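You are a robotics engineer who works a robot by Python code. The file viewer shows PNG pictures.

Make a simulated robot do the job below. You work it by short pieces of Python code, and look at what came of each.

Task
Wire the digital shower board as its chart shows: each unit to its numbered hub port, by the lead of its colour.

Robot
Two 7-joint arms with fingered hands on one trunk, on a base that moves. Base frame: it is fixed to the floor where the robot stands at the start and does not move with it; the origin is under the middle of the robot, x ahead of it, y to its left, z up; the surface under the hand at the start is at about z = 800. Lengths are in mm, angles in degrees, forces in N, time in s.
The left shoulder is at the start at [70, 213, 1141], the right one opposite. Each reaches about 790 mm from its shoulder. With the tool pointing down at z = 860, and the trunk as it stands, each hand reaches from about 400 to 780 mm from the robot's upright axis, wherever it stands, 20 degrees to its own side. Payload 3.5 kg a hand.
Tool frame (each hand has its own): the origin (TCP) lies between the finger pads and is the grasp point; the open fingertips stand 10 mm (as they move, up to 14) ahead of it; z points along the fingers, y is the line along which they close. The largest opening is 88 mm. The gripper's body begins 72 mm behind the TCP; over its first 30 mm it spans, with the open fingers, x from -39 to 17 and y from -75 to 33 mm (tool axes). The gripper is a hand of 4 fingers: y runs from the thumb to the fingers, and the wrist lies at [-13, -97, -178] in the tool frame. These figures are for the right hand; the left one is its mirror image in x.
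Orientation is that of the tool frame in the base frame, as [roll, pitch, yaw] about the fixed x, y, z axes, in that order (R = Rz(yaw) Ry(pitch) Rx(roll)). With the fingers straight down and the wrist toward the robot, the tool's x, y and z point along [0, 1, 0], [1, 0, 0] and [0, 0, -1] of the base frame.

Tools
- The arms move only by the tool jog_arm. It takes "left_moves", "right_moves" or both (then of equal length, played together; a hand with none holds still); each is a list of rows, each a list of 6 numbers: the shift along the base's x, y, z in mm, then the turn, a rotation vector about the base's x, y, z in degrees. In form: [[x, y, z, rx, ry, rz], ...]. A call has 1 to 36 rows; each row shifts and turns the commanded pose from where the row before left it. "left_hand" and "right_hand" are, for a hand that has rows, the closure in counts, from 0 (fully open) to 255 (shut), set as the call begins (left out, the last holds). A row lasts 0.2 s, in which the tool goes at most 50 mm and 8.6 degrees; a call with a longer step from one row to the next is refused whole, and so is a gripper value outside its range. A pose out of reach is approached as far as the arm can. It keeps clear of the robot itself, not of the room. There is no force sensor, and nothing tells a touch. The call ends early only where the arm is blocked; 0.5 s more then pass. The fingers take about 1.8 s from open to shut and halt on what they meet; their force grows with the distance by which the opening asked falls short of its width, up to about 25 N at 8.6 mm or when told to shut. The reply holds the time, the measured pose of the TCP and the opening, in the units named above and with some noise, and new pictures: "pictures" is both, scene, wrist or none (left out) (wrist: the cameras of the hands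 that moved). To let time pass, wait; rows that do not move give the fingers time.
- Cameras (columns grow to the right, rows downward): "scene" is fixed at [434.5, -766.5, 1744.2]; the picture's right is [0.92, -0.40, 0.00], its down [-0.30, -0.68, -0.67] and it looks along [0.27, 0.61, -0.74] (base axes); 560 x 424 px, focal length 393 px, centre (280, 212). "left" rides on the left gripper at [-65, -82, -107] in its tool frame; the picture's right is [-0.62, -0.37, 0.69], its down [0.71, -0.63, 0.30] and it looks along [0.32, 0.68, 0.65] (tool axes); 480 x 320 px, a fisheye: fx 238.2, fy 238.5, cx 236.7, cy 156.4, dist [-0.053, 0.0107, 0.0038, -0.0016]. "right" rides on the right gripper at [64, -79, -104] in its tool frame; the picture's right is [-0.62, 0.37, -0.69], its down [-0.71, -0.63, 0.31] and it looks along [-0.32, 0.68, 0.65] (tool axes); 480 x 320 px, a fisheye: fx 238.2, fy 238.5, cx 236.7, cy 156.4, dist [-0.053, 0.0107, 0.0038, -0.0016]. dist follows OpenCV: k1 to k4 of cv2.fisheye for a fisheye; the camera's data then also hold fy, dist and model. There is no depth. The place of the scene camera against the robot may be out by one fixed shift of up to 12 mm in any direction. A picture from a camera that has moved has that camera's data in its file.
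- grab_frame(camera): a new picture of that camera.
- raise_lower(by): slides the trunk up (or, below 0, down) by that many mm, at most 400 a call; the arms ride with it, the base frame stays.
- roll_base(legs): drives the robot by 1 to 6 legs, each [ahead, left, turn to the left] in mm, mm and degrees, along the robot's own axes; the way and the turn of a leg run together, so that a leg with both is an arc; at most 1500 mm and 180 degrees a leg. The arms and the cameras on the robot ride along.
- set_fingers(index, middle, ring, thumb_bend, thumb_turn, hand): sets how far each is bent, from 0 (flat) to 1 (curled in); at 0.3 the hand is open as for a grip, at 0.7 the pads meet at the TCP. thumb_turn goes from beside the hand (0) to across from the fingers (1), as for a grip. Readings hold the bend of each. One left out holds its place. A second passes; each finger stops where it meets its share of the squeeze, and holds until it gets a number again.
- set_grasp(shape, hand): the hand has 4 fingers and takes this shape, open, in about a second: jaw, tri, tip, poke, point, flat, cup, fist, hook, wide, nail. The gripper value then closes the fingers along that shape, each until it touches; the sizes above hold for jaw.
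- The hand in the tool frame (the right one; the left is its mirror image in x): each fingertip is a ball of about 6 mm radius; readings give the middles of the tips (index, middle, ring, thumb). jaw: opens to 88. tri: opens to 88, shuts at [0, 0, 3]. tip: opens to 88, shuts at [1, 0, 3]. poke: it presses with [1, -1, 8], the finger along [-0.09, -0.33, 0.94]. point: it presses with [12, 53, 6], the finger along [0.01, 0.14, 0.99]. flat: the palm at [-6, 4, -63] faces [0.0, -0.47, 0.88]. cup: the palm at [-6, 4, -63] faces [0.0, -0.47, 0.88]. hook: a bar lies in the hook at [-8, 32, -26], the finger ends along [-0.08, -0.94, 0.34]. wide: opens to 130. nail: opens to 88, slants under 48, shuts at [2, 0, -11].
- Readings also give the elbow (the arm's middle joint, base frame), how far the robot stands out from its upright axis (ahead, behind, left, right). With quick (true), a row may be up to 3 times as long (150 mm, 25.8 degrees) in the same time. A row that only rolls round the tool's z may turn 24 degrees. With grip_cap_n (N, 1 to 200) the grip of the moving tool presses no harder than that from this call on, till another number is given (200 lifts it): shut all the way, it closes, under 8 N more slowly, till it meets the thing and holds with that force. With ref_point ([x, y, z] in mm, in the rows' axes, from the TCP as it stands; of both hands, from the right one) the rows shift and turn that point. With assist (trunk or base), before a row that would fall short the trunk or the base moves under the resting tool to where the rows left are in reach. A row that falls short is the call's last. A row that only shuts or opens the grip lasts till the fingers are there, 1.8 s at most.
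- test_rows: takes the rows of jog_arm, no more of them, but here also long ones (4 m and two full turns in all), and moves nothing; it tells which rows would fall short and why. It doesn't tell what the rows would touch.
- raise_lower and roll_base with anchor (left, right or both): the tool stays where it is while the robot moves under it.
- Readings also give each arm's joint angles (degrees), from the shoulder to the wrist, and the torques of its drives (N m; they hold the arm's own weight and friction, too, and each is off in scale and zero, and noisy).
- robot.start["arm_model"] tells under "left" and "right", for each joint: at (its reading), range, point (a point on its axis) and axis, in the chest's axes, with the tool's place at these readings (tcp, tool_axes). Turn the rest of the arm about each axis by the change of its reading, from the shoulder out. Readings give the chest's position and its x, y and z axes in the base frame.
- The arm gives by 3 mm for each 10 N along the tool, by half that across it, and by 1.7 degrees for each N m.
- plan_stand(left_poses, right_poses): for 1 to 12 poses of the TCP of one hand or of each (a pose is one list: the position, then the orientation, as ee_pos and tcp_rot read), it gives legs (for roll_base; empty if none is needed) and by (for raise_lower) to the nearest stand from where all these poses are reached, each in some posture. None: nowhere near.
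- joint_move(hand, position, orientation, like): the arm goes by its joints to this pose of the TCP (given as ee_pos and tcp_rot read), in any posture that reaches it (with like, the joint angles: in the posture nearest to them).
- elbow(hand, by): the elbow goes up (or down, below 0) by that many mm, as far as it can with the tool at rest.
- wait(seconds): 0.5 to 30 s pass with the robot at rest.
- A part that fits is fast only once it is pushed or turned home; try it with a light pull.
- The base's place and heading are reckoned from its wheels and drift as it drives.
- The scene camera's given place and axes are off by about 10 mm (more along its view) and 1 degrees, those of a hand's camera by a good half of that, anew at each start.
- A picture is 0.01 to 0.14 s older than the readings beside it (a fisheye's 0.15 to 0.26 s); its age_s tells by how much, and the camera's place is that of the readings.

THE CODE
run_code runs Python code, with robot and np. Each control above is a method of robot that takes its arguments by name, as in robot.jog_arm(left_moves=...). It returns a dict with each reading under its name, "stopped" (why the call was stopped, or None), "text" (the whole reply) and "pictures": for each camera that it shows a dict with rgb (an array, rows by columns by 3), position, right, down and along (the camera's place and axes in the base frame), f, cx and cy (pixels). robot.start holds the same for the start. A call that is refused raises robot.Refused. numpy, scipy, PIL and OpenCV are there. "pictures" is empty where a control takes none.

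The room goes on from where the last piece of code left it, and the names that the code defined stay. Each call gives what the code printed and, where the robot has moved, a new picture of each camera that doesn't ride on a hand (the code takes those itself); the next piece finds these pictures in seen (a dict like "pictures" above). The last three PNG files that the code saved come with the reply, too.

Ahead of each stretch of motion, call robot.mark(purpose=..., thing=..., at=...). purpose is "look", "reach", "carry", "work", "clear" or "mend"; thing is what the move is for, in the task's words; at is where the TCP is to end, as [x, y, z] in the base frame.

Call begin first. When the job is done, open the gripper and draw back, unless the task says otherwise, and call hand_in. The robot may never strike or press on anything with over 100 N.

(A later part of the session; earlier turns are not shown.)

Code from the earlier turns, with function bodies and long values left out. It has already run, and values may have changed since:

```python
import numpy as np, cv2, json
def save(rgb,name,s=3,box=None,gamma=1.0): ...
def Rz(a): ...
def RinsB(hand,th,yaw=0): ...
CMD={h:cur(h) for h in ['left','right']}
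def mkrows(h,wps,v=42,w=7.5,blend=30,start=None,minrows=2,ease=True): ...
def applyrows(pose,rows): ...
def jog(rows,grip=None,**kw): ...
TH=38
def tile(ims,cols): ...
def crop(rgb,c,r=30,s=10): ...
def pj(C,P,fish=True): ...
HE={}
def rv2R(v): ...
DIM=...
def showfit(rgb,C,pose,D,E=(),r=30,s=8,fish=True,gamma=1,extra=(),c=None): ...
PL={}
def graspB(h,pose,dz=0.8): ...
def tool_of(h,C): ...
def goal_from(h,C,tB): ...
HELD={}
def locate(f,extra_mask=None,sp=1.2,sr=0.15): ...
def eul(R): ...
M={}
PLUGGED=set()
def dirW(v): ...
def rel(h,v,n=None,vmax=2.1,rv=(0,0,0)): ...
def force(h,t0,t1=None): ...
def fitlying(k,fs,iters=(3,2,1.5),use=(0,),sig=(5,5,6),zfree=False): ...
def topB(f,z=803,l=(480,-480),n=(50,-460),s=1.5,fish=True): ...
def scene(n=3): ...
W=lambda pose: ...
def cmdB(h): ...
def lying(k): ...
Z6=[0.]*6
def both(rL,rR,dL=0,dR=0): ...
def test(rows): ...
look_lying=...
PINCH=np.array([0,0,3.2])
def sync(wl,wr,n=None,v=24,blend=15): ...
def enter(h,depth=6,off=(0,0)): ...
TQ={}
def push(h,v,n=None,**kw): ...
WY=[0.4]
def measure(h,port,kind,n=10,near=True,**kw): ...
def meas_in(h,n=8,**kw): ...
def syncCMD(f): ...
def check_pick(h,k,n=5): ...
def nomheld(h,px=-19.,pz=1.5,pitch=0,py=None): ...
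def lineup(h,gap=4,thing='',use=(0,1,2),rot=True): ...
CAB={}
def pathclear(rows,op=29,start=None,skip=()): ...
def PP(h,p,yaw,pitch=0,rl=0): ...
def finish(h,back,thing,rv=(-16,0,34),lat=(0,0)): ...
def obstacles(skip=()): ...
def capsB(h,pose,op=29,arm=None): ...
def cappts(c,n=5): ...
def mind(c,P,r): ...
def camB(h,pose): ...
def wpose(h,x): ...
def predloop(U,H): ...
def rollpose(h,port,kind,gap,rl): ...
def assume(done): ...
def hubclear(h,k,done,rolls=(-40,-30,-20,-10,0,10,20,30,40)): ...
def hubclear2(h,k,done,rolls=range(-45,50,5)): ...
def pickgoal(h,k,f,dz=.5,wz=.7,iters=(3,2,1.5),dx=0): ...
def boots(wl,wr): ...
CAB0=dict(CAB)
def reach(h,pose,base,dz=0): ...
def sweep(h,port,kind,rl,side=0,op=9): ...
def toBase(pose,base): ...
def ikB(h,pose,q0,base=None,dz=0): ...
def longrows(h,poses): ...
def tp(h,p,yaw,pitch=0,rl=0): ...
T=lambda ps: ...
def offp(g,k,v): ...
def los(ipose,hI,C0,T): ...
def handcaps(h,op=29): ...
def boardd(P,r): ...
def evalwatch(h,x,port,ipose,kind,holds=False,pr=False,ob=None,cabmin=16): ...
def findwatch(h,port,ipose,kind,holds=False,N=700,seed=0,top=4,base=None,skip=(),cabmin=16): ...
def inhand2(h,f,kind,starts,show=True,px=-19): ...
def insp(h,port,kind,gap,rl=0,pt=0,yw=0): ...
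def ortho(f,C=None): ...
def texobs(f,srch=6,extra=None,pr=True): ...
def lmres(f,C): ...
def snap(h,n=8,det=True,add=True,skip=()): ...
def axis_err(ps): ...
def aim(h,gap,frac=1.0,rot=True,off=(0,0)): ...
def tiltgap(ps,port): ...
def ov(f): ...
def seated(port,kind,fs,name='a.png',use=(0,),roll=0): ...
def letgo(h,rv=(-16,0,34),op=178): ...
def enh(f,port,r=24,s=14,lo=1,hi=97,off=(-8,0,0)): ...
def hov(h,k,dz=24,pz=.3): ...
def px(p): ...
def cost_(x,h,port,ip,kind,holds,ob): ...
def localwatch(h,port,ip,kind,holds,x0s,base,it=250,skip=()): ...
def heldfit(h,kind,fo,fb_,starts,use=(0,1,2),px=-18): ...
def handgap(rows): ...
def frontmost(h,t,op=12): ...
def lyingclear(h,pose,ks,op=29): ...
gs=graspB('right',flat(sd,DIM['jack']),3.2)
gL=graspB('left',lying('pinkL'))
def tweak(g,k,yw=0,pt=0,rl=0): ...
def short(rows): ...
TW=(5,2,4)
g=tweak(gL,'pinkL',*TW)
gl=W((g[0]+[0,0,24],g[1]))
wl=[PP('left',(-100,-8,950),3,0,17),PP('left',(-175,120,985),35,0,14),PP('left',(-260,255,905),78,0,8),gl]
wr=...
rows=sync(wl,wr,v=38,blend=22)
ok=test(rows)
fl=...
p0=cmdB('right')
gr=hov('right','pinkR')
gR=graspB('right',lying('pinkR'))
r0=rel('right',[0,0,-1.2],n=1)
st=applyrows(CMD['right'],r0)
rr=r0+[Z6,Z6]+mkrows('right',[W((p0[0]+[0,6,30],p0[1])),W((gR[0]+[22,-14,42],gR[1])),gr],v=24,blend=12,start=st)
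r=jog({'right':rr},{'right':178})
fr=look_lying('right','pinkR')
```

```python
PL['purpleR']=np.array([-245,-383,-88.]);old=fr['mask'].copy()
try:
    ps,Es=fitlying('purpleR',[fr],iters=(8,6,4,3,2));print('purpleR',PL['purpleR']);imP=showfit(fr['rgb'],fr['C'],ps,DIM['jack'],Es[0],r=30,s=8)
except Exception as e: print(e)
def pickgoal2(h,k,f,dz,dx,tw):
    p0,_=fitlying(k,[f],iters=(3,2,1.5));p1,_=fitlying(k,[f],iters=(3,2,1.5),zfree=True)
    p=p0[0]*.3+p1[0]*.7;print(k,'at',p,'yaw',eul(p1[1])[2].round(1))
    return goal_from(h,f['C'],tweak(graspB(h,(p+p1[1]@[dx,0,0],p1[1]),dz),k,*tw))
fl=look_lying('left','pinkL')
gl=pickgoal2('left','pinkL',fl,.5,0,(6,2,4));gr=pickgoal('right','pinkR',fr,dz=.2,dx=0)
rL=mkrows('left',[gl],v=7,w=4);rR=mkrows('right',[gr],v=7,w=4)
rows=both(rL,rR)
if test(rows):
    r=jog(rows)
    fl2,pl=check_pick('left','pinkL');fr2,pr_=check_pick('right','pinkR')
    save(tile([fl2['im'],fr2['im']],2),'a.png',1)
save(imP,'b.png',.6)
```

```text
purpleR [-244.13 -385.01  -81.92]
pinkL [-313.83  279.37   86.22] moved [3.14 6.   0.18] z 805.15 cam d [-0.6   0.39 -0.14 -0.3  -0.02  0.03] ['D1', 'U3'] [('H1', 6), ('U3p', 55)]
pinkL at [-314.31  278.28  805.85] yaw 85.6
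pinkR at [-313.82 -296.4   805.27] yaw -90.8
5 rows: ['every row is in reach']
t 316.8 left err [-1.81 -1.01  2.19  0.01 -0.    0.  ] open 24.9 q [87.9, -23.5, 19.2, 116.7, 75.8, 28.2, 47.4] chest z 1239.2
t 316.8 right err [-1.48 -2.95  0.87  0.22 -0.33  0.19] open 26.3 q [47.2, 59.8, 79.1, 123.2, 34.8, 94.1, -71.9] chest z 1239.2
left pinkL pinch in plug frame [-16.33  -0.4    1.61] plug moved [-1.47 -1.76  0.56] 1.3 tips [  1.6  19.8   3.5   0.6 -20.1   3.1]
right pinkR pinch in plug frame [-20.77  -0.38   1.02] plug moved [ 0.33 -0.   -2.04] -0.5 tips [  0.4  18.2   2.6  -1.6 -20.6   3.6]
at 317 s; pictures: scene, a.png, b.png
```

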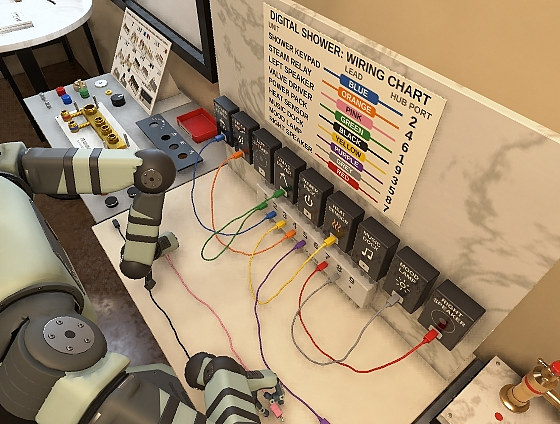

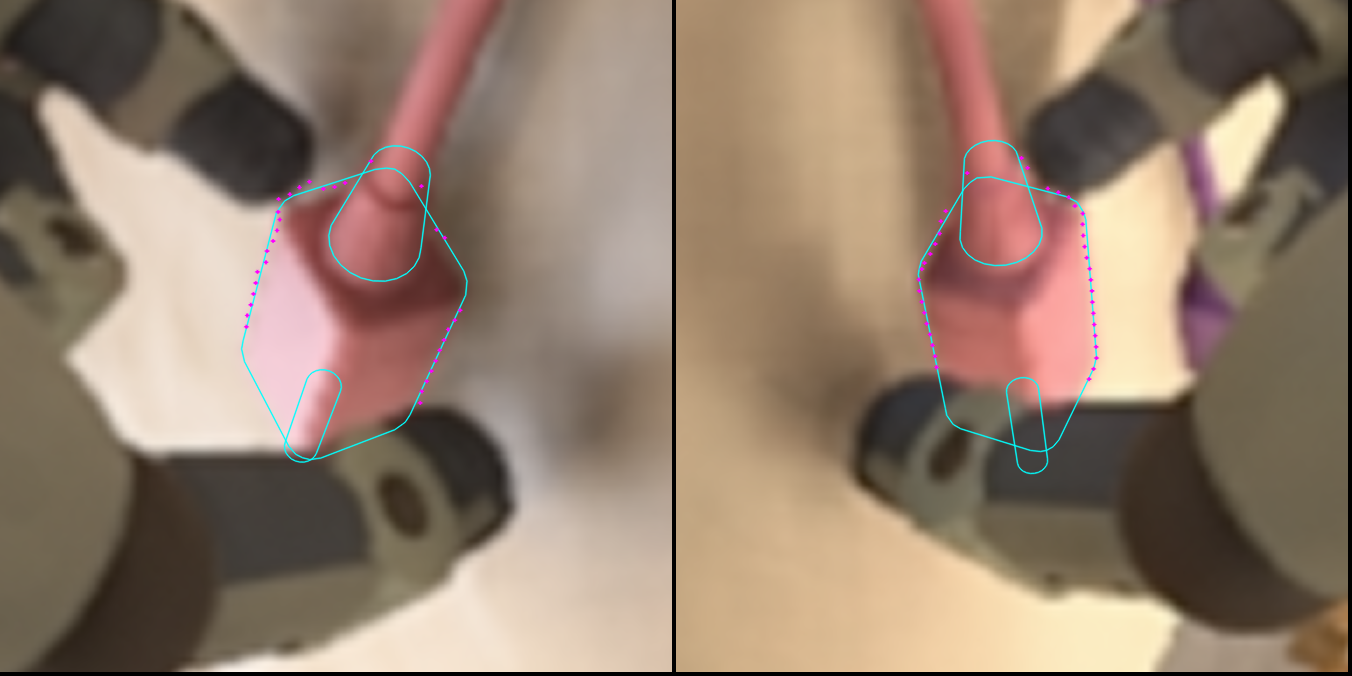

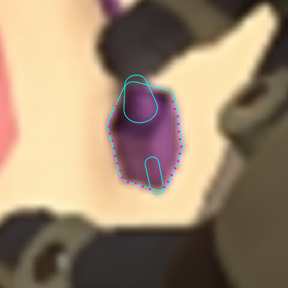

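```python
for wy in (0.1,0.2):
    WY[0]=wy;PL['pinkL']=np.array([-313.8,279.4,86.])
    fl2,pl=check_pick('left','pinkL',n=8)
save(fl2['im'],'a.png',1)
```

```text
left pinkL pinch in plug frame [-18.99   0.4    2.49] plug moved [-0.71 -0.78  0.19] 0.6 tips [  1.6  19.8   3.5   0.6 -20.1   3.1]
left pinkL pinch in plug frame [-18.27   0.17   2.21] plug moved [-0.98 -1.35  0.27] 1.0 tips [  1.6  19.8   3.5   0.6 -20.1   3.1]
at 317 s; pictures: a.png
```

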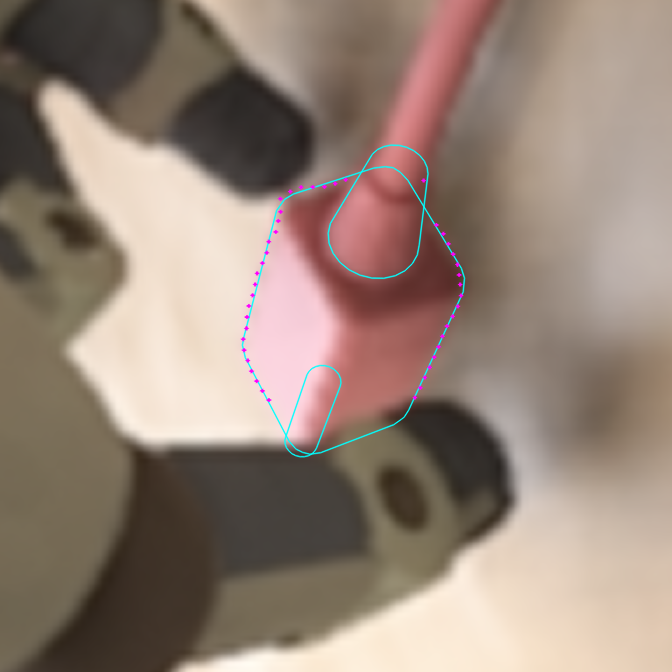

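```python
WY[0]=0.2
vl=dirW(lying('pinkL')[1]@np.array([-.4,.6,-.9]));vr=dirW(lying('pinkR')[1]@np.array([1.6,1.3,0.]))
r=jog({'left':[[*map(float,vl),0,0,0],Z6,Z6],'right':[[*map(float,vr),0,0,0],Z6,Z6]},{'left':255,'right':255},grip_cap_n=12)
print(r['left_fingertips'][::3],r['right_fingertips'][::3])
fl3,pl=check_pick('left','pinkL');fr3,pr_=check_pick('right','pinkR')
save(tile([fl3['im'],fr3['im']],2),'a.png',1)
print(eul(RinsB('left',TH,0)@HELD['left'][1]),eul(RinsB('right',TH,0)@HELD['right'][1]))
```

```text
t 317.9 left err [ 0.73  0.17  2.89  0.2  -0.46 -0.25] open 3.1 q [87.8, -23.7, 19.0, 116.8, 76.2, 28.4, 47.8] chest z 1239.4
t 317.9 right err [-1.02 -0.19  2.17  0.15 -0.51  0.21] open 3.7 q [47.5, 59.9, 79.1, 123.1, 34.9, 94.0, -71.8] chest z 1239.4
[[-0.1, 12.0, 5.9], [0.5, -11.0, 3.3]] [[0.2, 12.3, 4.6], [-0.4, -12.9, 3.3]]
left pinkL pinch in plug frame [-12.68  -0.7    6.82] plug moved [ 1.31 -4.94  0.52] -3.3 tips [ -0.1  12.    5.9   0.5 -11.    3.3]
right pinkR pinch in plug frame [-19.75   0.59   1.22] plug moved [ 0.14  0.47 -3.19] 0.2 tips [  0.2  12.3   4.6  -0.4 -12.9   3.3]
[-3.62 -1.66 -4.64] [-0.35 -0.03 -5.19]
at 318 s; pictures: scene, a.png
```

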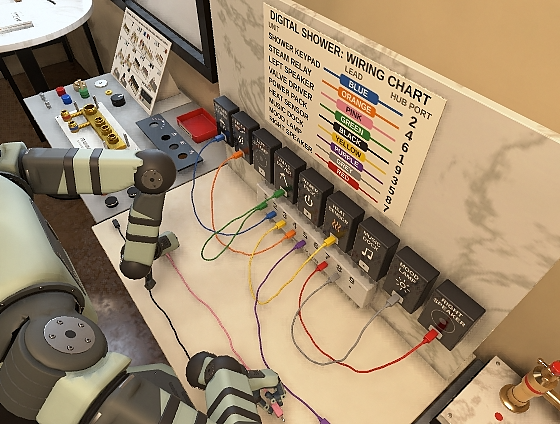

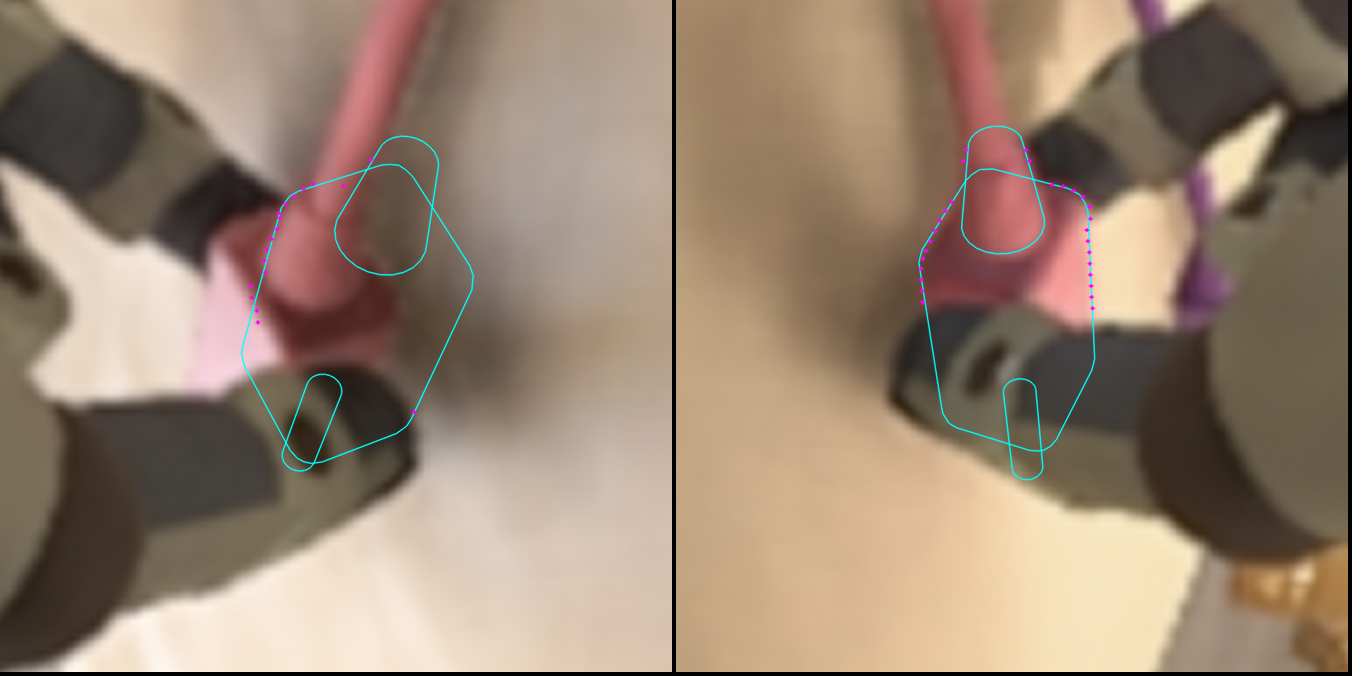

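```python
syncCMD(fl3);syncCMD(fr3)
hl=inhand2('left',fl3,'jack',[[0,-2,0],[-4,-2,-5],[0,0,6]],show=True,px=-19)
HELD['left']=nomheld('left',-19.5,1.7,pitch=-3);HELD['right']=nomheld('right',-19.5,1.3,pitch=-3)
# purple as it lies now
sc=scene();save(topB(sc,fish=False),'b.png',.9)
ip=insp('left','H6','jack',4,3)
xs=localwatch('right','H6',ip,'jack',True,[[-60,-190,880,-15,0,0],[-58,-200,850,-20,0,0],[-55,-180,920,-10,0,0]],(-647,48),it=200)
```

```text
[0, -2, 0] 48.0 pinch [-15.38   0.16   0.48] rot [-4.19 -0.21 -4.67]
[-4, -2, -5] 47.0 pinch [-15.33   0.09   0.45] rot [-4.47 -0.64 -4.27]
[0, 0, 6] 49.0 pinch [-15.7    0.21   0.56] rot [-4.71 -1.07 -3.37]
[ -62. -182.  869.  -21.    3.    1.] cost 7.0 dist 279 az 39 el 11 | cable 17 hand 47 board 25 table 58 | img 32 los cable 10 tip 6 front 2 own 19
    margin 48
[ -62. -194.  854.  -25.    2.   -3.] cost 7.0 dist 277 az 39 el 8 | cable 17 hand 57 board 26 table 43 | img 36 los cable 9 tip 6 front 2 own 19
    margin 46
[ -62. -166.  886.  -15.    7.    3.] cost 7.1 dist 280 az 41 el 15 | cable 16 hand 40 board 24 table 73 | img 24 los cable 12 tip 7 front 2 own 15
    margin 48
at 318 s; pictures: a.png, b.png
```

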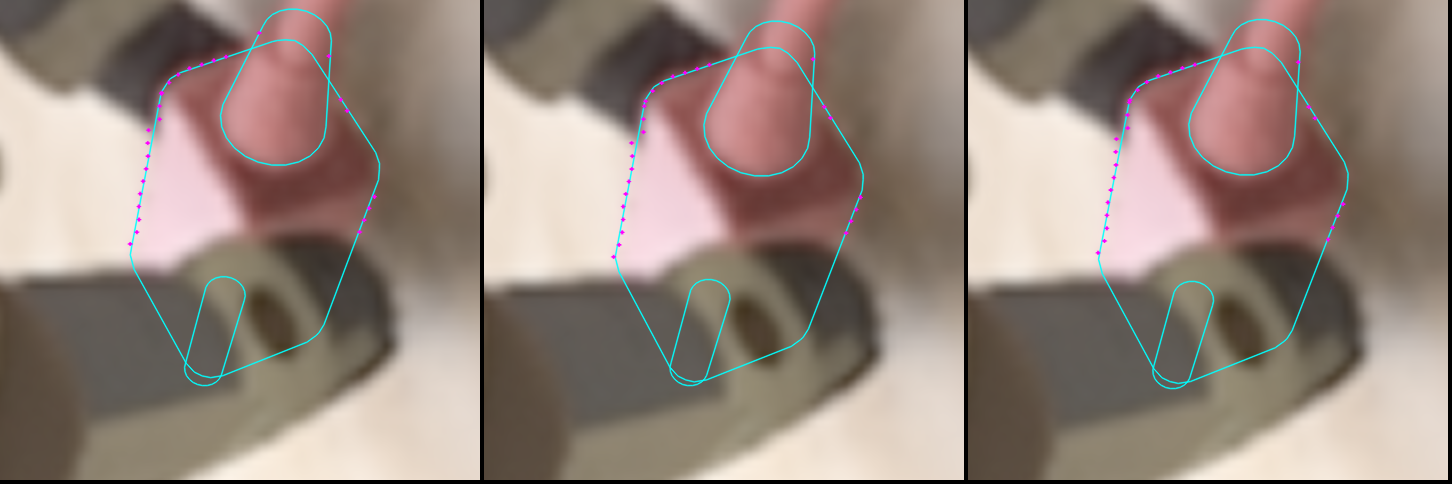

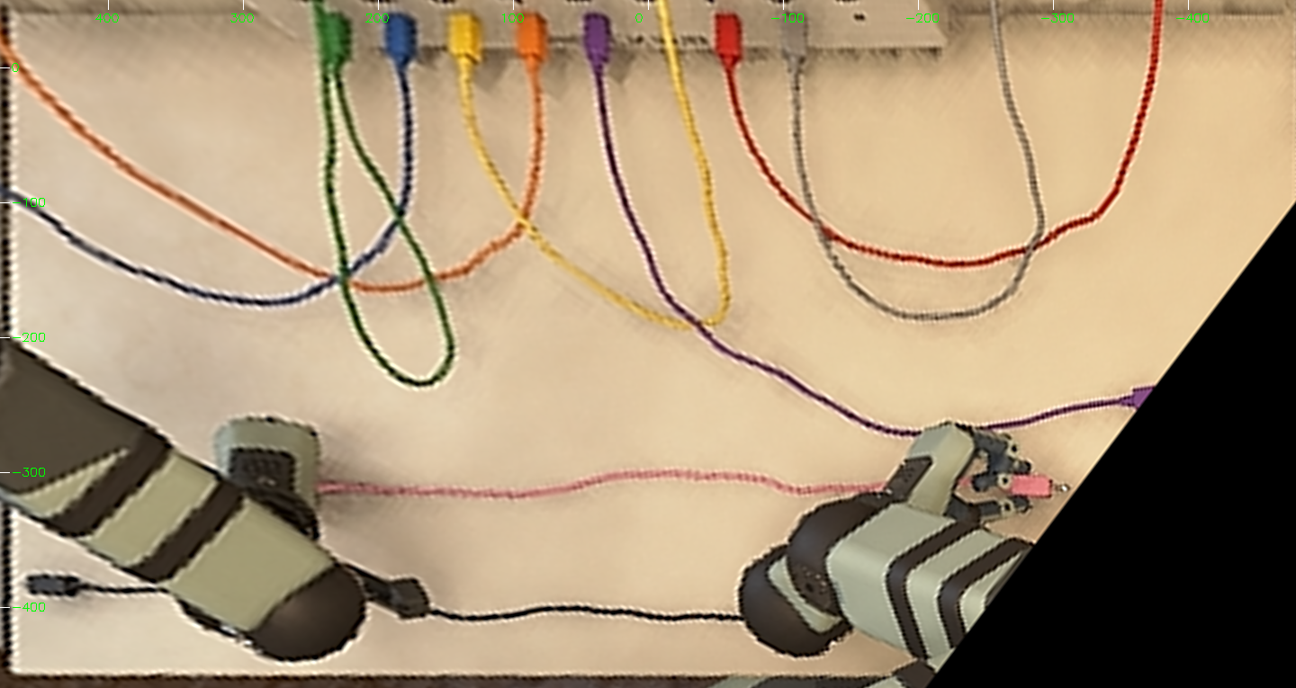

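```python
def poly(pts,n=60):
    pts=np.array(pts,float);s=np.r_[0,np.cumsum(np.linalg.norm(np.diff(pts,axis=0),axis=1))];t=np.linspace(0,s[-1],n)
    return np.array([np.interp(t,s,pts[:,j]) for j in range(3)]).T
CAB0['purple']=poly([(-38,0,871),(-80,-3,860),(-130,-12,835),(-175,-28,812),(-210,-60,801),(-235,-118,801),(-270,-190,801),(-268,-260,801),(-250,-345,803)]);CAB['purple']=CAB0['purple'];PL0=set(PLUGGED)
L0,R0=lying('pinkL')[0],lying('pinkR')[0];L0=np.array([-314.5,279,805.2])
pi=insp('left','H6','jack',13,3);gi=W(pi)
xw=[-62,-184,870,-21,3,1]
wl=[PP('left',L0+[4,-6,42],90,2,5),PP('left',(-235,240,925),62,0,12),PP('left',(-150,90,985),20,0,12),W((pi[0]+[-80,8,80],rv2R([5,0,0])@pi[1])),W((pi[0]+[-24,0,22],pi[1])),gi]
wr=[PP('right',R0+[4,6,42],-88),PP('right',(-250,-280,915),-62,0,-6),W(wpose('right',[-205,-235,945,-38,0,-6])),W(wpose('right',[-150,-200,920,-26,0,-2])),W(wpose('right',[-88,-186,888,-21,2,0])),W(wpose('right',xw))]
rows=sync(wl,wr,v=34);test(rows);pathclear(rows,12);handgap(rows)
```

```text
21 rows: ['every row is in reach']
  left cables {'yellow': (18, (15, 2, [-118.0, -102.0, 945.0])), 'red': (20, (20, 1, [-53.0, -90.0, 869.0])), 'purple': (20, (22, 4, [-46.0, -1.0, 869.0]))} max n -39 min z 814
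  right cables {'purple': (0, (28, 1, [-268.0, -262.0, 801.0])), 'grey': (20, (18, 2, [-62.0, -135.0, 867.0]))} max n -47 min z 814
  hand gap 49
at 318 s; pictures: scene
```

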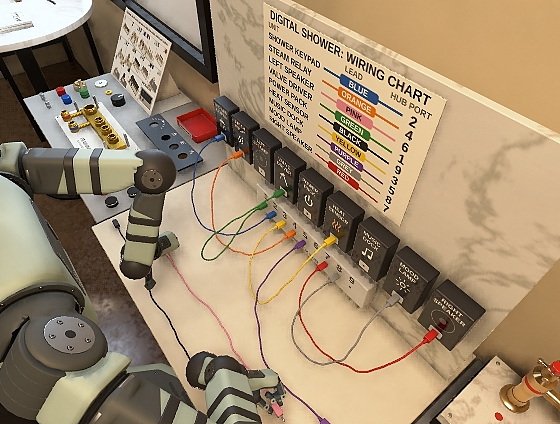

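```python
robot.mark(purpose='carry',thing='pink lead to hub port 6',at=[float(v) for v in gi[0]])
r=jog(rows,grip_cap_n=12);print(r['left_fingertips'][::3],r['right_fingertips'][::3])
WY[0]=0.3
o=measure('left','H6','jack',near=False,use=(0,1,2),starts=((0,0),(5,0),(-5,0),(0,5),(0,-5)))
m=M['left'];save(tile([m['fo']['rgb'].astype(np.uint8),m['fb']['rgb'].astype(np.uint8)],2),'b.png',1.4)
```

```text
t 322.9 left err [-2.72 -0.36 -3.96  0.28  0.5  -0.03] open 6.3 q [93.8, -8.3, 32.5, 65.3, -2.1, 4.3, -101.7] chest z 1241.6
t 322.9 right err [-1.5  -3.75 -1.1  -0.05  0.31 -0.1 ] open 8.1 q [46.3, 53.0, 116.4, 89.7, 27.5, 12.8, -159.9] chest z 1241.6
[[-1.5, 12.4, 3.9], [-0.7, -10.8, 2.9]] [[-0.5, 11.4, 3.6], [-0.6, -12.0, 2.0]]
  start 0 0 score 99.4 [-18.14   0.59  -4.81] [-0.01 -0.76  0.12]
  start 5 0 score 99.5 [-18.14   0.59  -4.81] [-0.05 -0.77  0.12]
  start -5 0 score 99.5 [-18.14   0.6   -4.82] [-0.07 -0.76  0.13]
  start 0 5 score 99.5 [-18.14   0.59  -4.82] [-0.02 -0.76  0.12]
  start 0 -5 score 99.1 [-18.15   0.61  -4.79] [-0.08 -0.79  0.13]
cams [-3.02  0.9   0.57 -0.05 -0.03 -0.01] 0 37 [ 0.22  1.41 -0.38 -0.24 -0.25 -0.01] 2 36
change [ 0.66 -0.72 -1.78 -3.4  -1.15  0.2 ] score 100.0 | TIP [-18.14   0.6   -4.82] front [-32.14   0.57  -5.  ] rot [-0.07 -0.76  0.13] pinch [-20.09   1.72   3.62]
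at 323 s; pictures: scene, a.png, b.png
```

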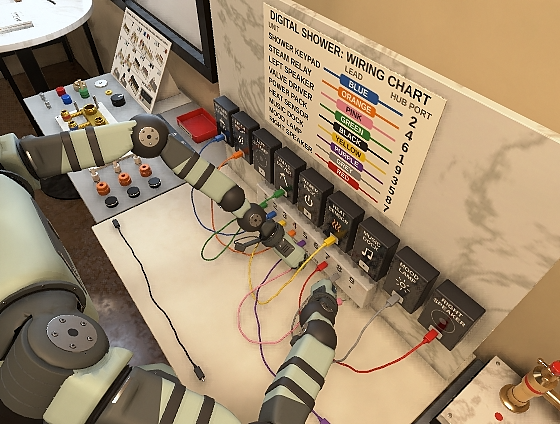

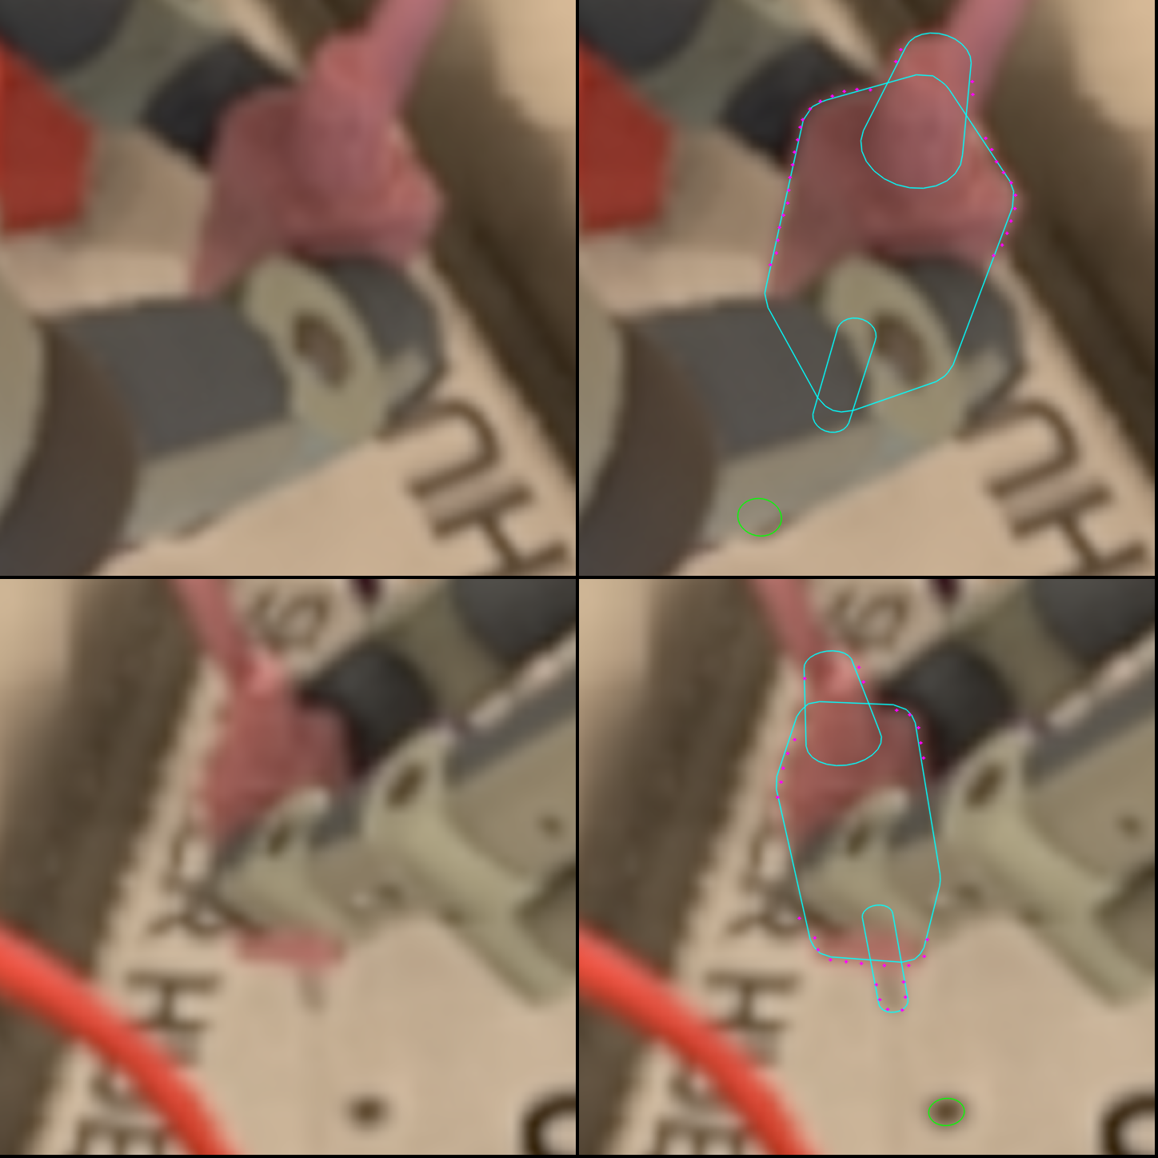

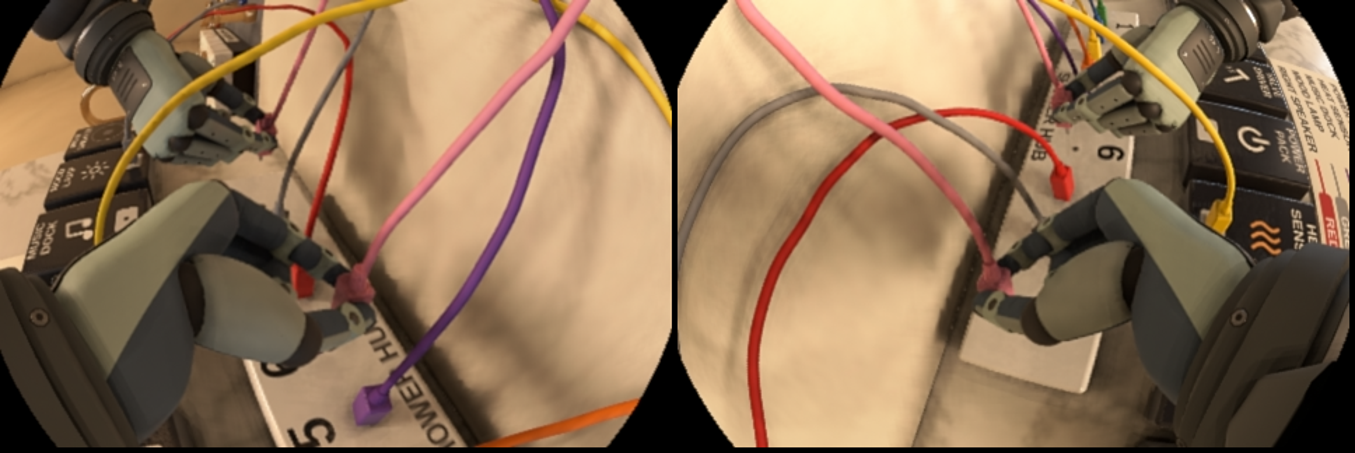

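```python
o=lineup('left',5,'pink lead into hub port 6')
m=M['left'];print(list(m['fo']['obs']),[(n,len(e)) for n,e in m['fo']['FE']],m['fo'].keys())
```

```text
t 324.2 left err [-2.55 -3.04 -2.95  0.6   0.29  0.06] open 6.3 q [93.4, -9.3, 32.4, 60.5, -1.3, 0.0, -100.9] chest z 1241.6
watcher shift [ 0.31 -0.66]
cams [-0.41  2.47 -0.75 -0.01 -0.17  0.07] 2 67 [ 1.15  1.77 -1.41 -0.18 -0.28  0.01] 2 28
change [-1.16  0.5   0.49  5.49  0.42 -0.56] score 97.0 | TIP [-3.91 -0.76  0.17] front [-17.91  -0.67   0.17] rot [ 5.74  0.01 -0.37] pinch [-18.97   1.51   3.  ]
['U7', 'H9'] [('U7p', 58), ('U8p', 9)] dict_keys(['h', 'st', 'rgb', 'pose', 'given', 'C', 'obs', 'q', 'tips', 'cmd', 't', 'tex', 'FE', 'd', 'mask', 'polys', 'org'])
at 324 s; pictures: scene, a.png
```

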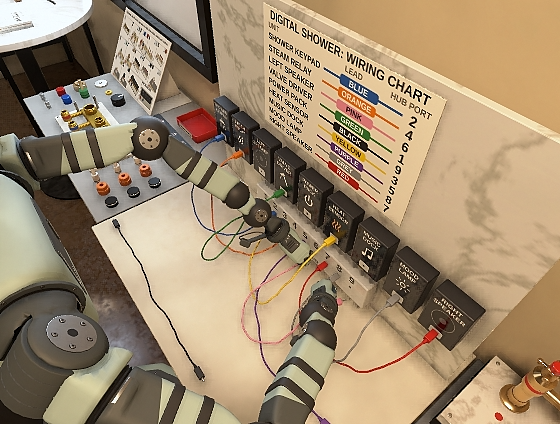

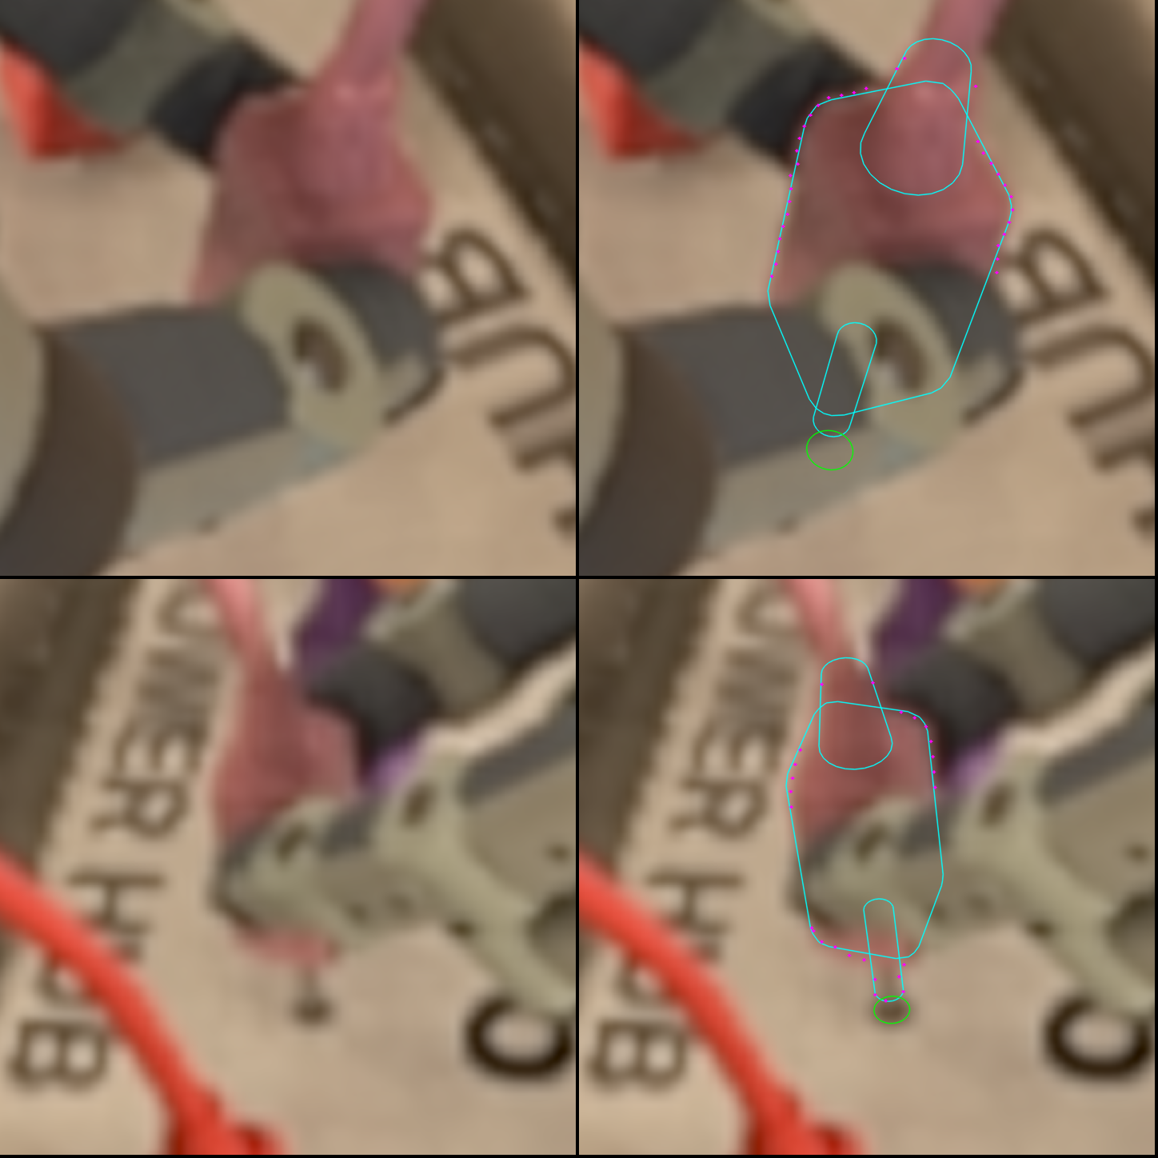

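```python
r=enter('left',7,off=(0.2,0))
ps=meas_in('left');print(tiltgap(ps,'H6'),axis_err(ps))
```

```text
t 325.7 left err [-3.51 -4.68 -1.99  0.67  0.41 -0.08] open 5.8 q [92.1, -9.9, 32.0, 56.7, -1.7, -2.6, -100.9] chest z 1241.5
[[-1.5, 11.4, 4.7], [-2.8, -9.6, 2.3]] F [4.07 1.02 0.29]
watcher shift [-0.1 -0.4]
IN: score 89.0 front [-9.6  -0.49  0.32] +- 0.15 depth 4.4 rot [1.39 1.86 1.95] pinch [-18.13   2.14   3.78]
9.168218695412943 [1.84 1.98]
at 326 s; pictures: scene, a.png
```

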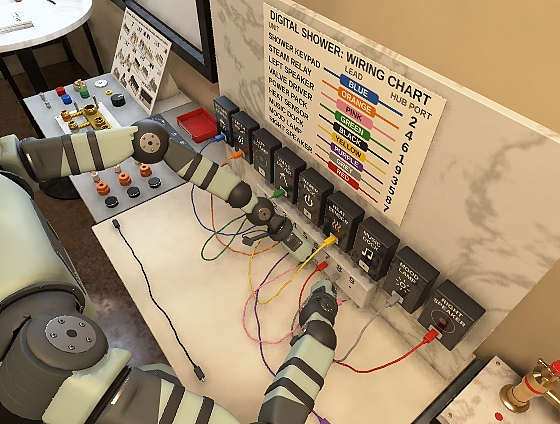

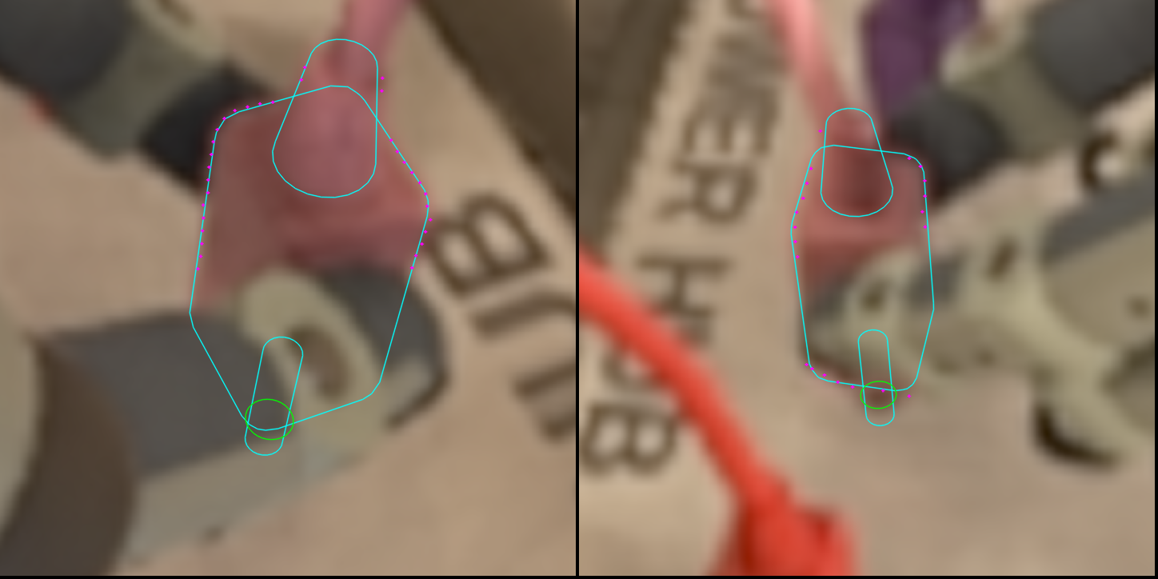

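```python
r=push('left',[16.5,4.5,-.5],grip_cap_n=14)
ps=meas_in('left');print(tiltgap(ps,'H6'),axis_err(ps),frontmost('left',tool_of('left',M['left']['fo']['C']))[0])
```

```text
t 327.3 left err [-10.29  -7.56  -3.39   0.44   0.77  -0.3 ] open 4.8 q [89.6, -10.7, 31.4, 50.2, -2.3, -7.2, -101.0] chest z 1242.1
[[-3.0, 11.1, 5.3], [-4.3, -10.0, 3.1]] F [13.86  1.38 -3.62]
watcher shift [-0.66 -0.06]
IN: score 88.0 front [-4.16 -0.01 -0.39] +- 0.15 depth 9.8 rot [ 2.46 -1.28 -1.02] pinch [-15.44   2.05   4.66]
3.9030207817908575 [-1.26 -1.04] (np.float64(-12.0), 6, [-20.0, -64.0, 915.0], 8.2)
at 327 s; pictures: scene, a.png
```

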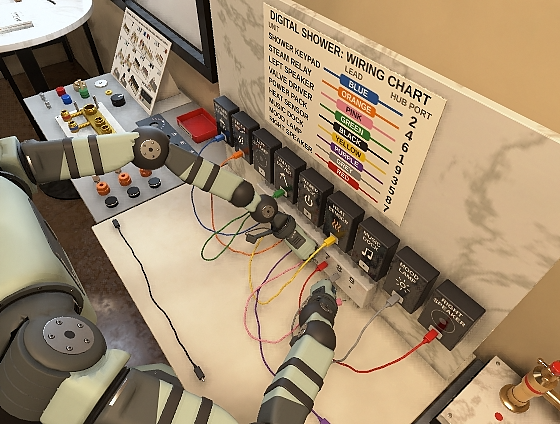

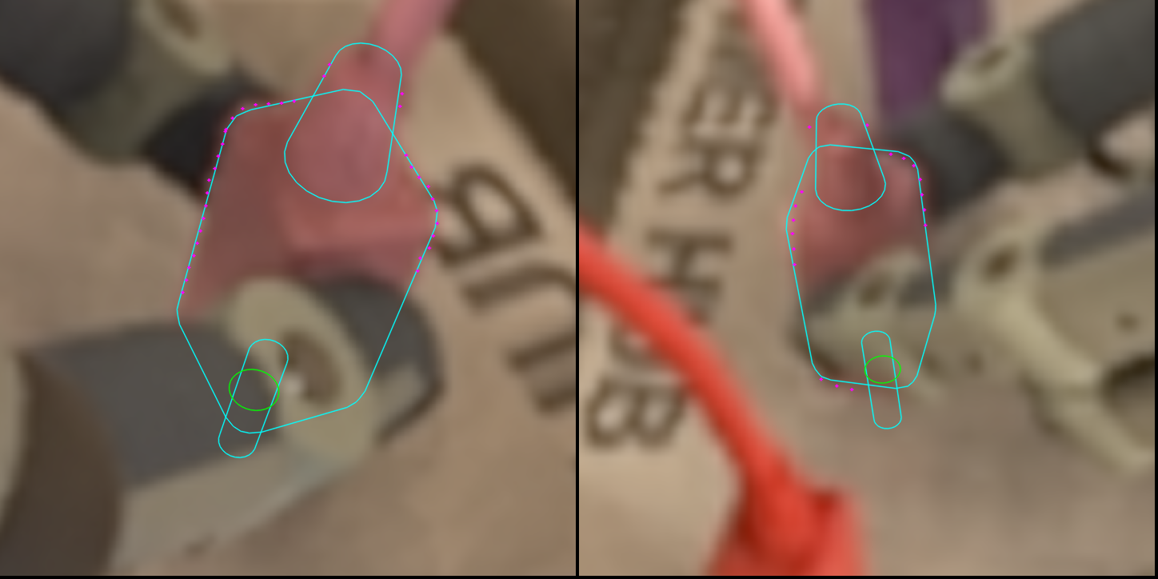

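```python
r=jog({'left':rel('left',[1.0,-.4,1.8],n=1)+rel('left',[3.8,.3,.3],n=2)});print(r['left_fingertips'][::3],force('left',TQ['left']))
ps=meas_in('left',front=-1);print(tiltgap(ps,'H6'),axis_err(ps),frontmost('left',tool_of('left',M['left']['fo']['C']))[0])
```

```text
t 328.2 left err [-11.81  -9.58  -1.89   0.29   1.15  -0.65] open 4.8 q [89.1, -11.0, 31.3, 48.4, -2.3, -9.0, -100.9] chest z 1241.6
[[-2.9, 12.2, 4.9], [-5.0, -10.2, 3.4]] [18.74  1.9  -1.37]
watcher shift [-0.91  0.3 ]
IN: score 96.0 front [ 0.01 -0.1   0.17] +- 0.15 depth 14.0 rot [ 0.74 -0.62  0.46] pinch [-14.5    2.28   5.11]
-0.12697315766761502 [-0.62  0.46] (np.float64(-6.8), 6, [-15.0, -65.0, 917.0], 8.2)
at 328 s; pictures: scene, a.png
```

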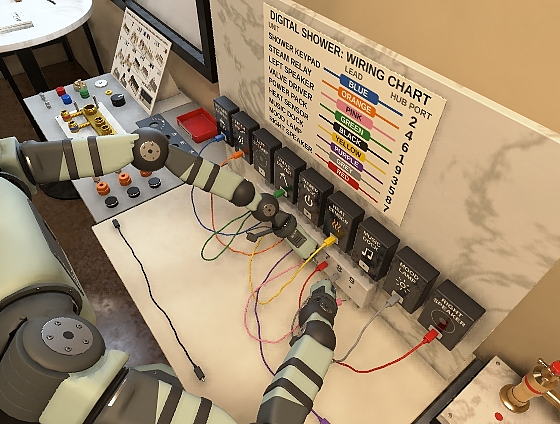

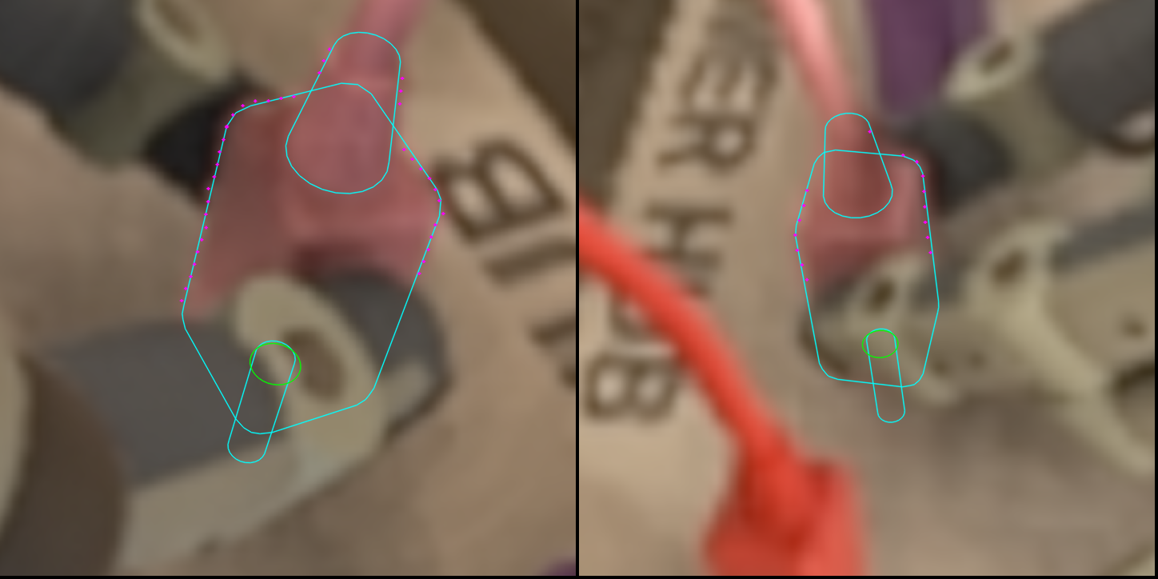

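```python
ok=finish('left',13,'pink lead in hub port 6',lat=(-4.2,-1.5),rv=(-18,3,33))
print(ok)
```

```text
t 329.4 left err [-3.58 -2.93 -3.09  0.58  0.39 -0.04] open 4.5 q [91.2, -9.7, 33.5, 53.6, -0.7, -5.0, -102.2] chest z 1237.6
[[-2.9, 12.2, 4.9], [-3.2, -10.0, 3.2]] F [ 3.67  1.15 -0.72]
watcher shift [ 0.78 -0.46]
IN: score 94.0 front [-0.5  -0.14  0.22] +- 0.15 depth 13.5 rot [ 0.74 -0.24  0.22] pinch [-16.09   2.04   4.63]
gap 0.45
t 332.1 left err [-2.36 -3.16  0.31  0.66  0.41  0.12] open 24.9 q [99.7, -7.1, 34.7, 66.7, 0.6, -0.2, -100.1] chest z 1237.7
watcher shift [ 0.05 -0.59]
H6 front [-0.11 -0.06  0.26] rot [ 1.47 -0.53 -0.28] gap 0.02
True
at 332 s; pictures: scene, b.png, a.png
```

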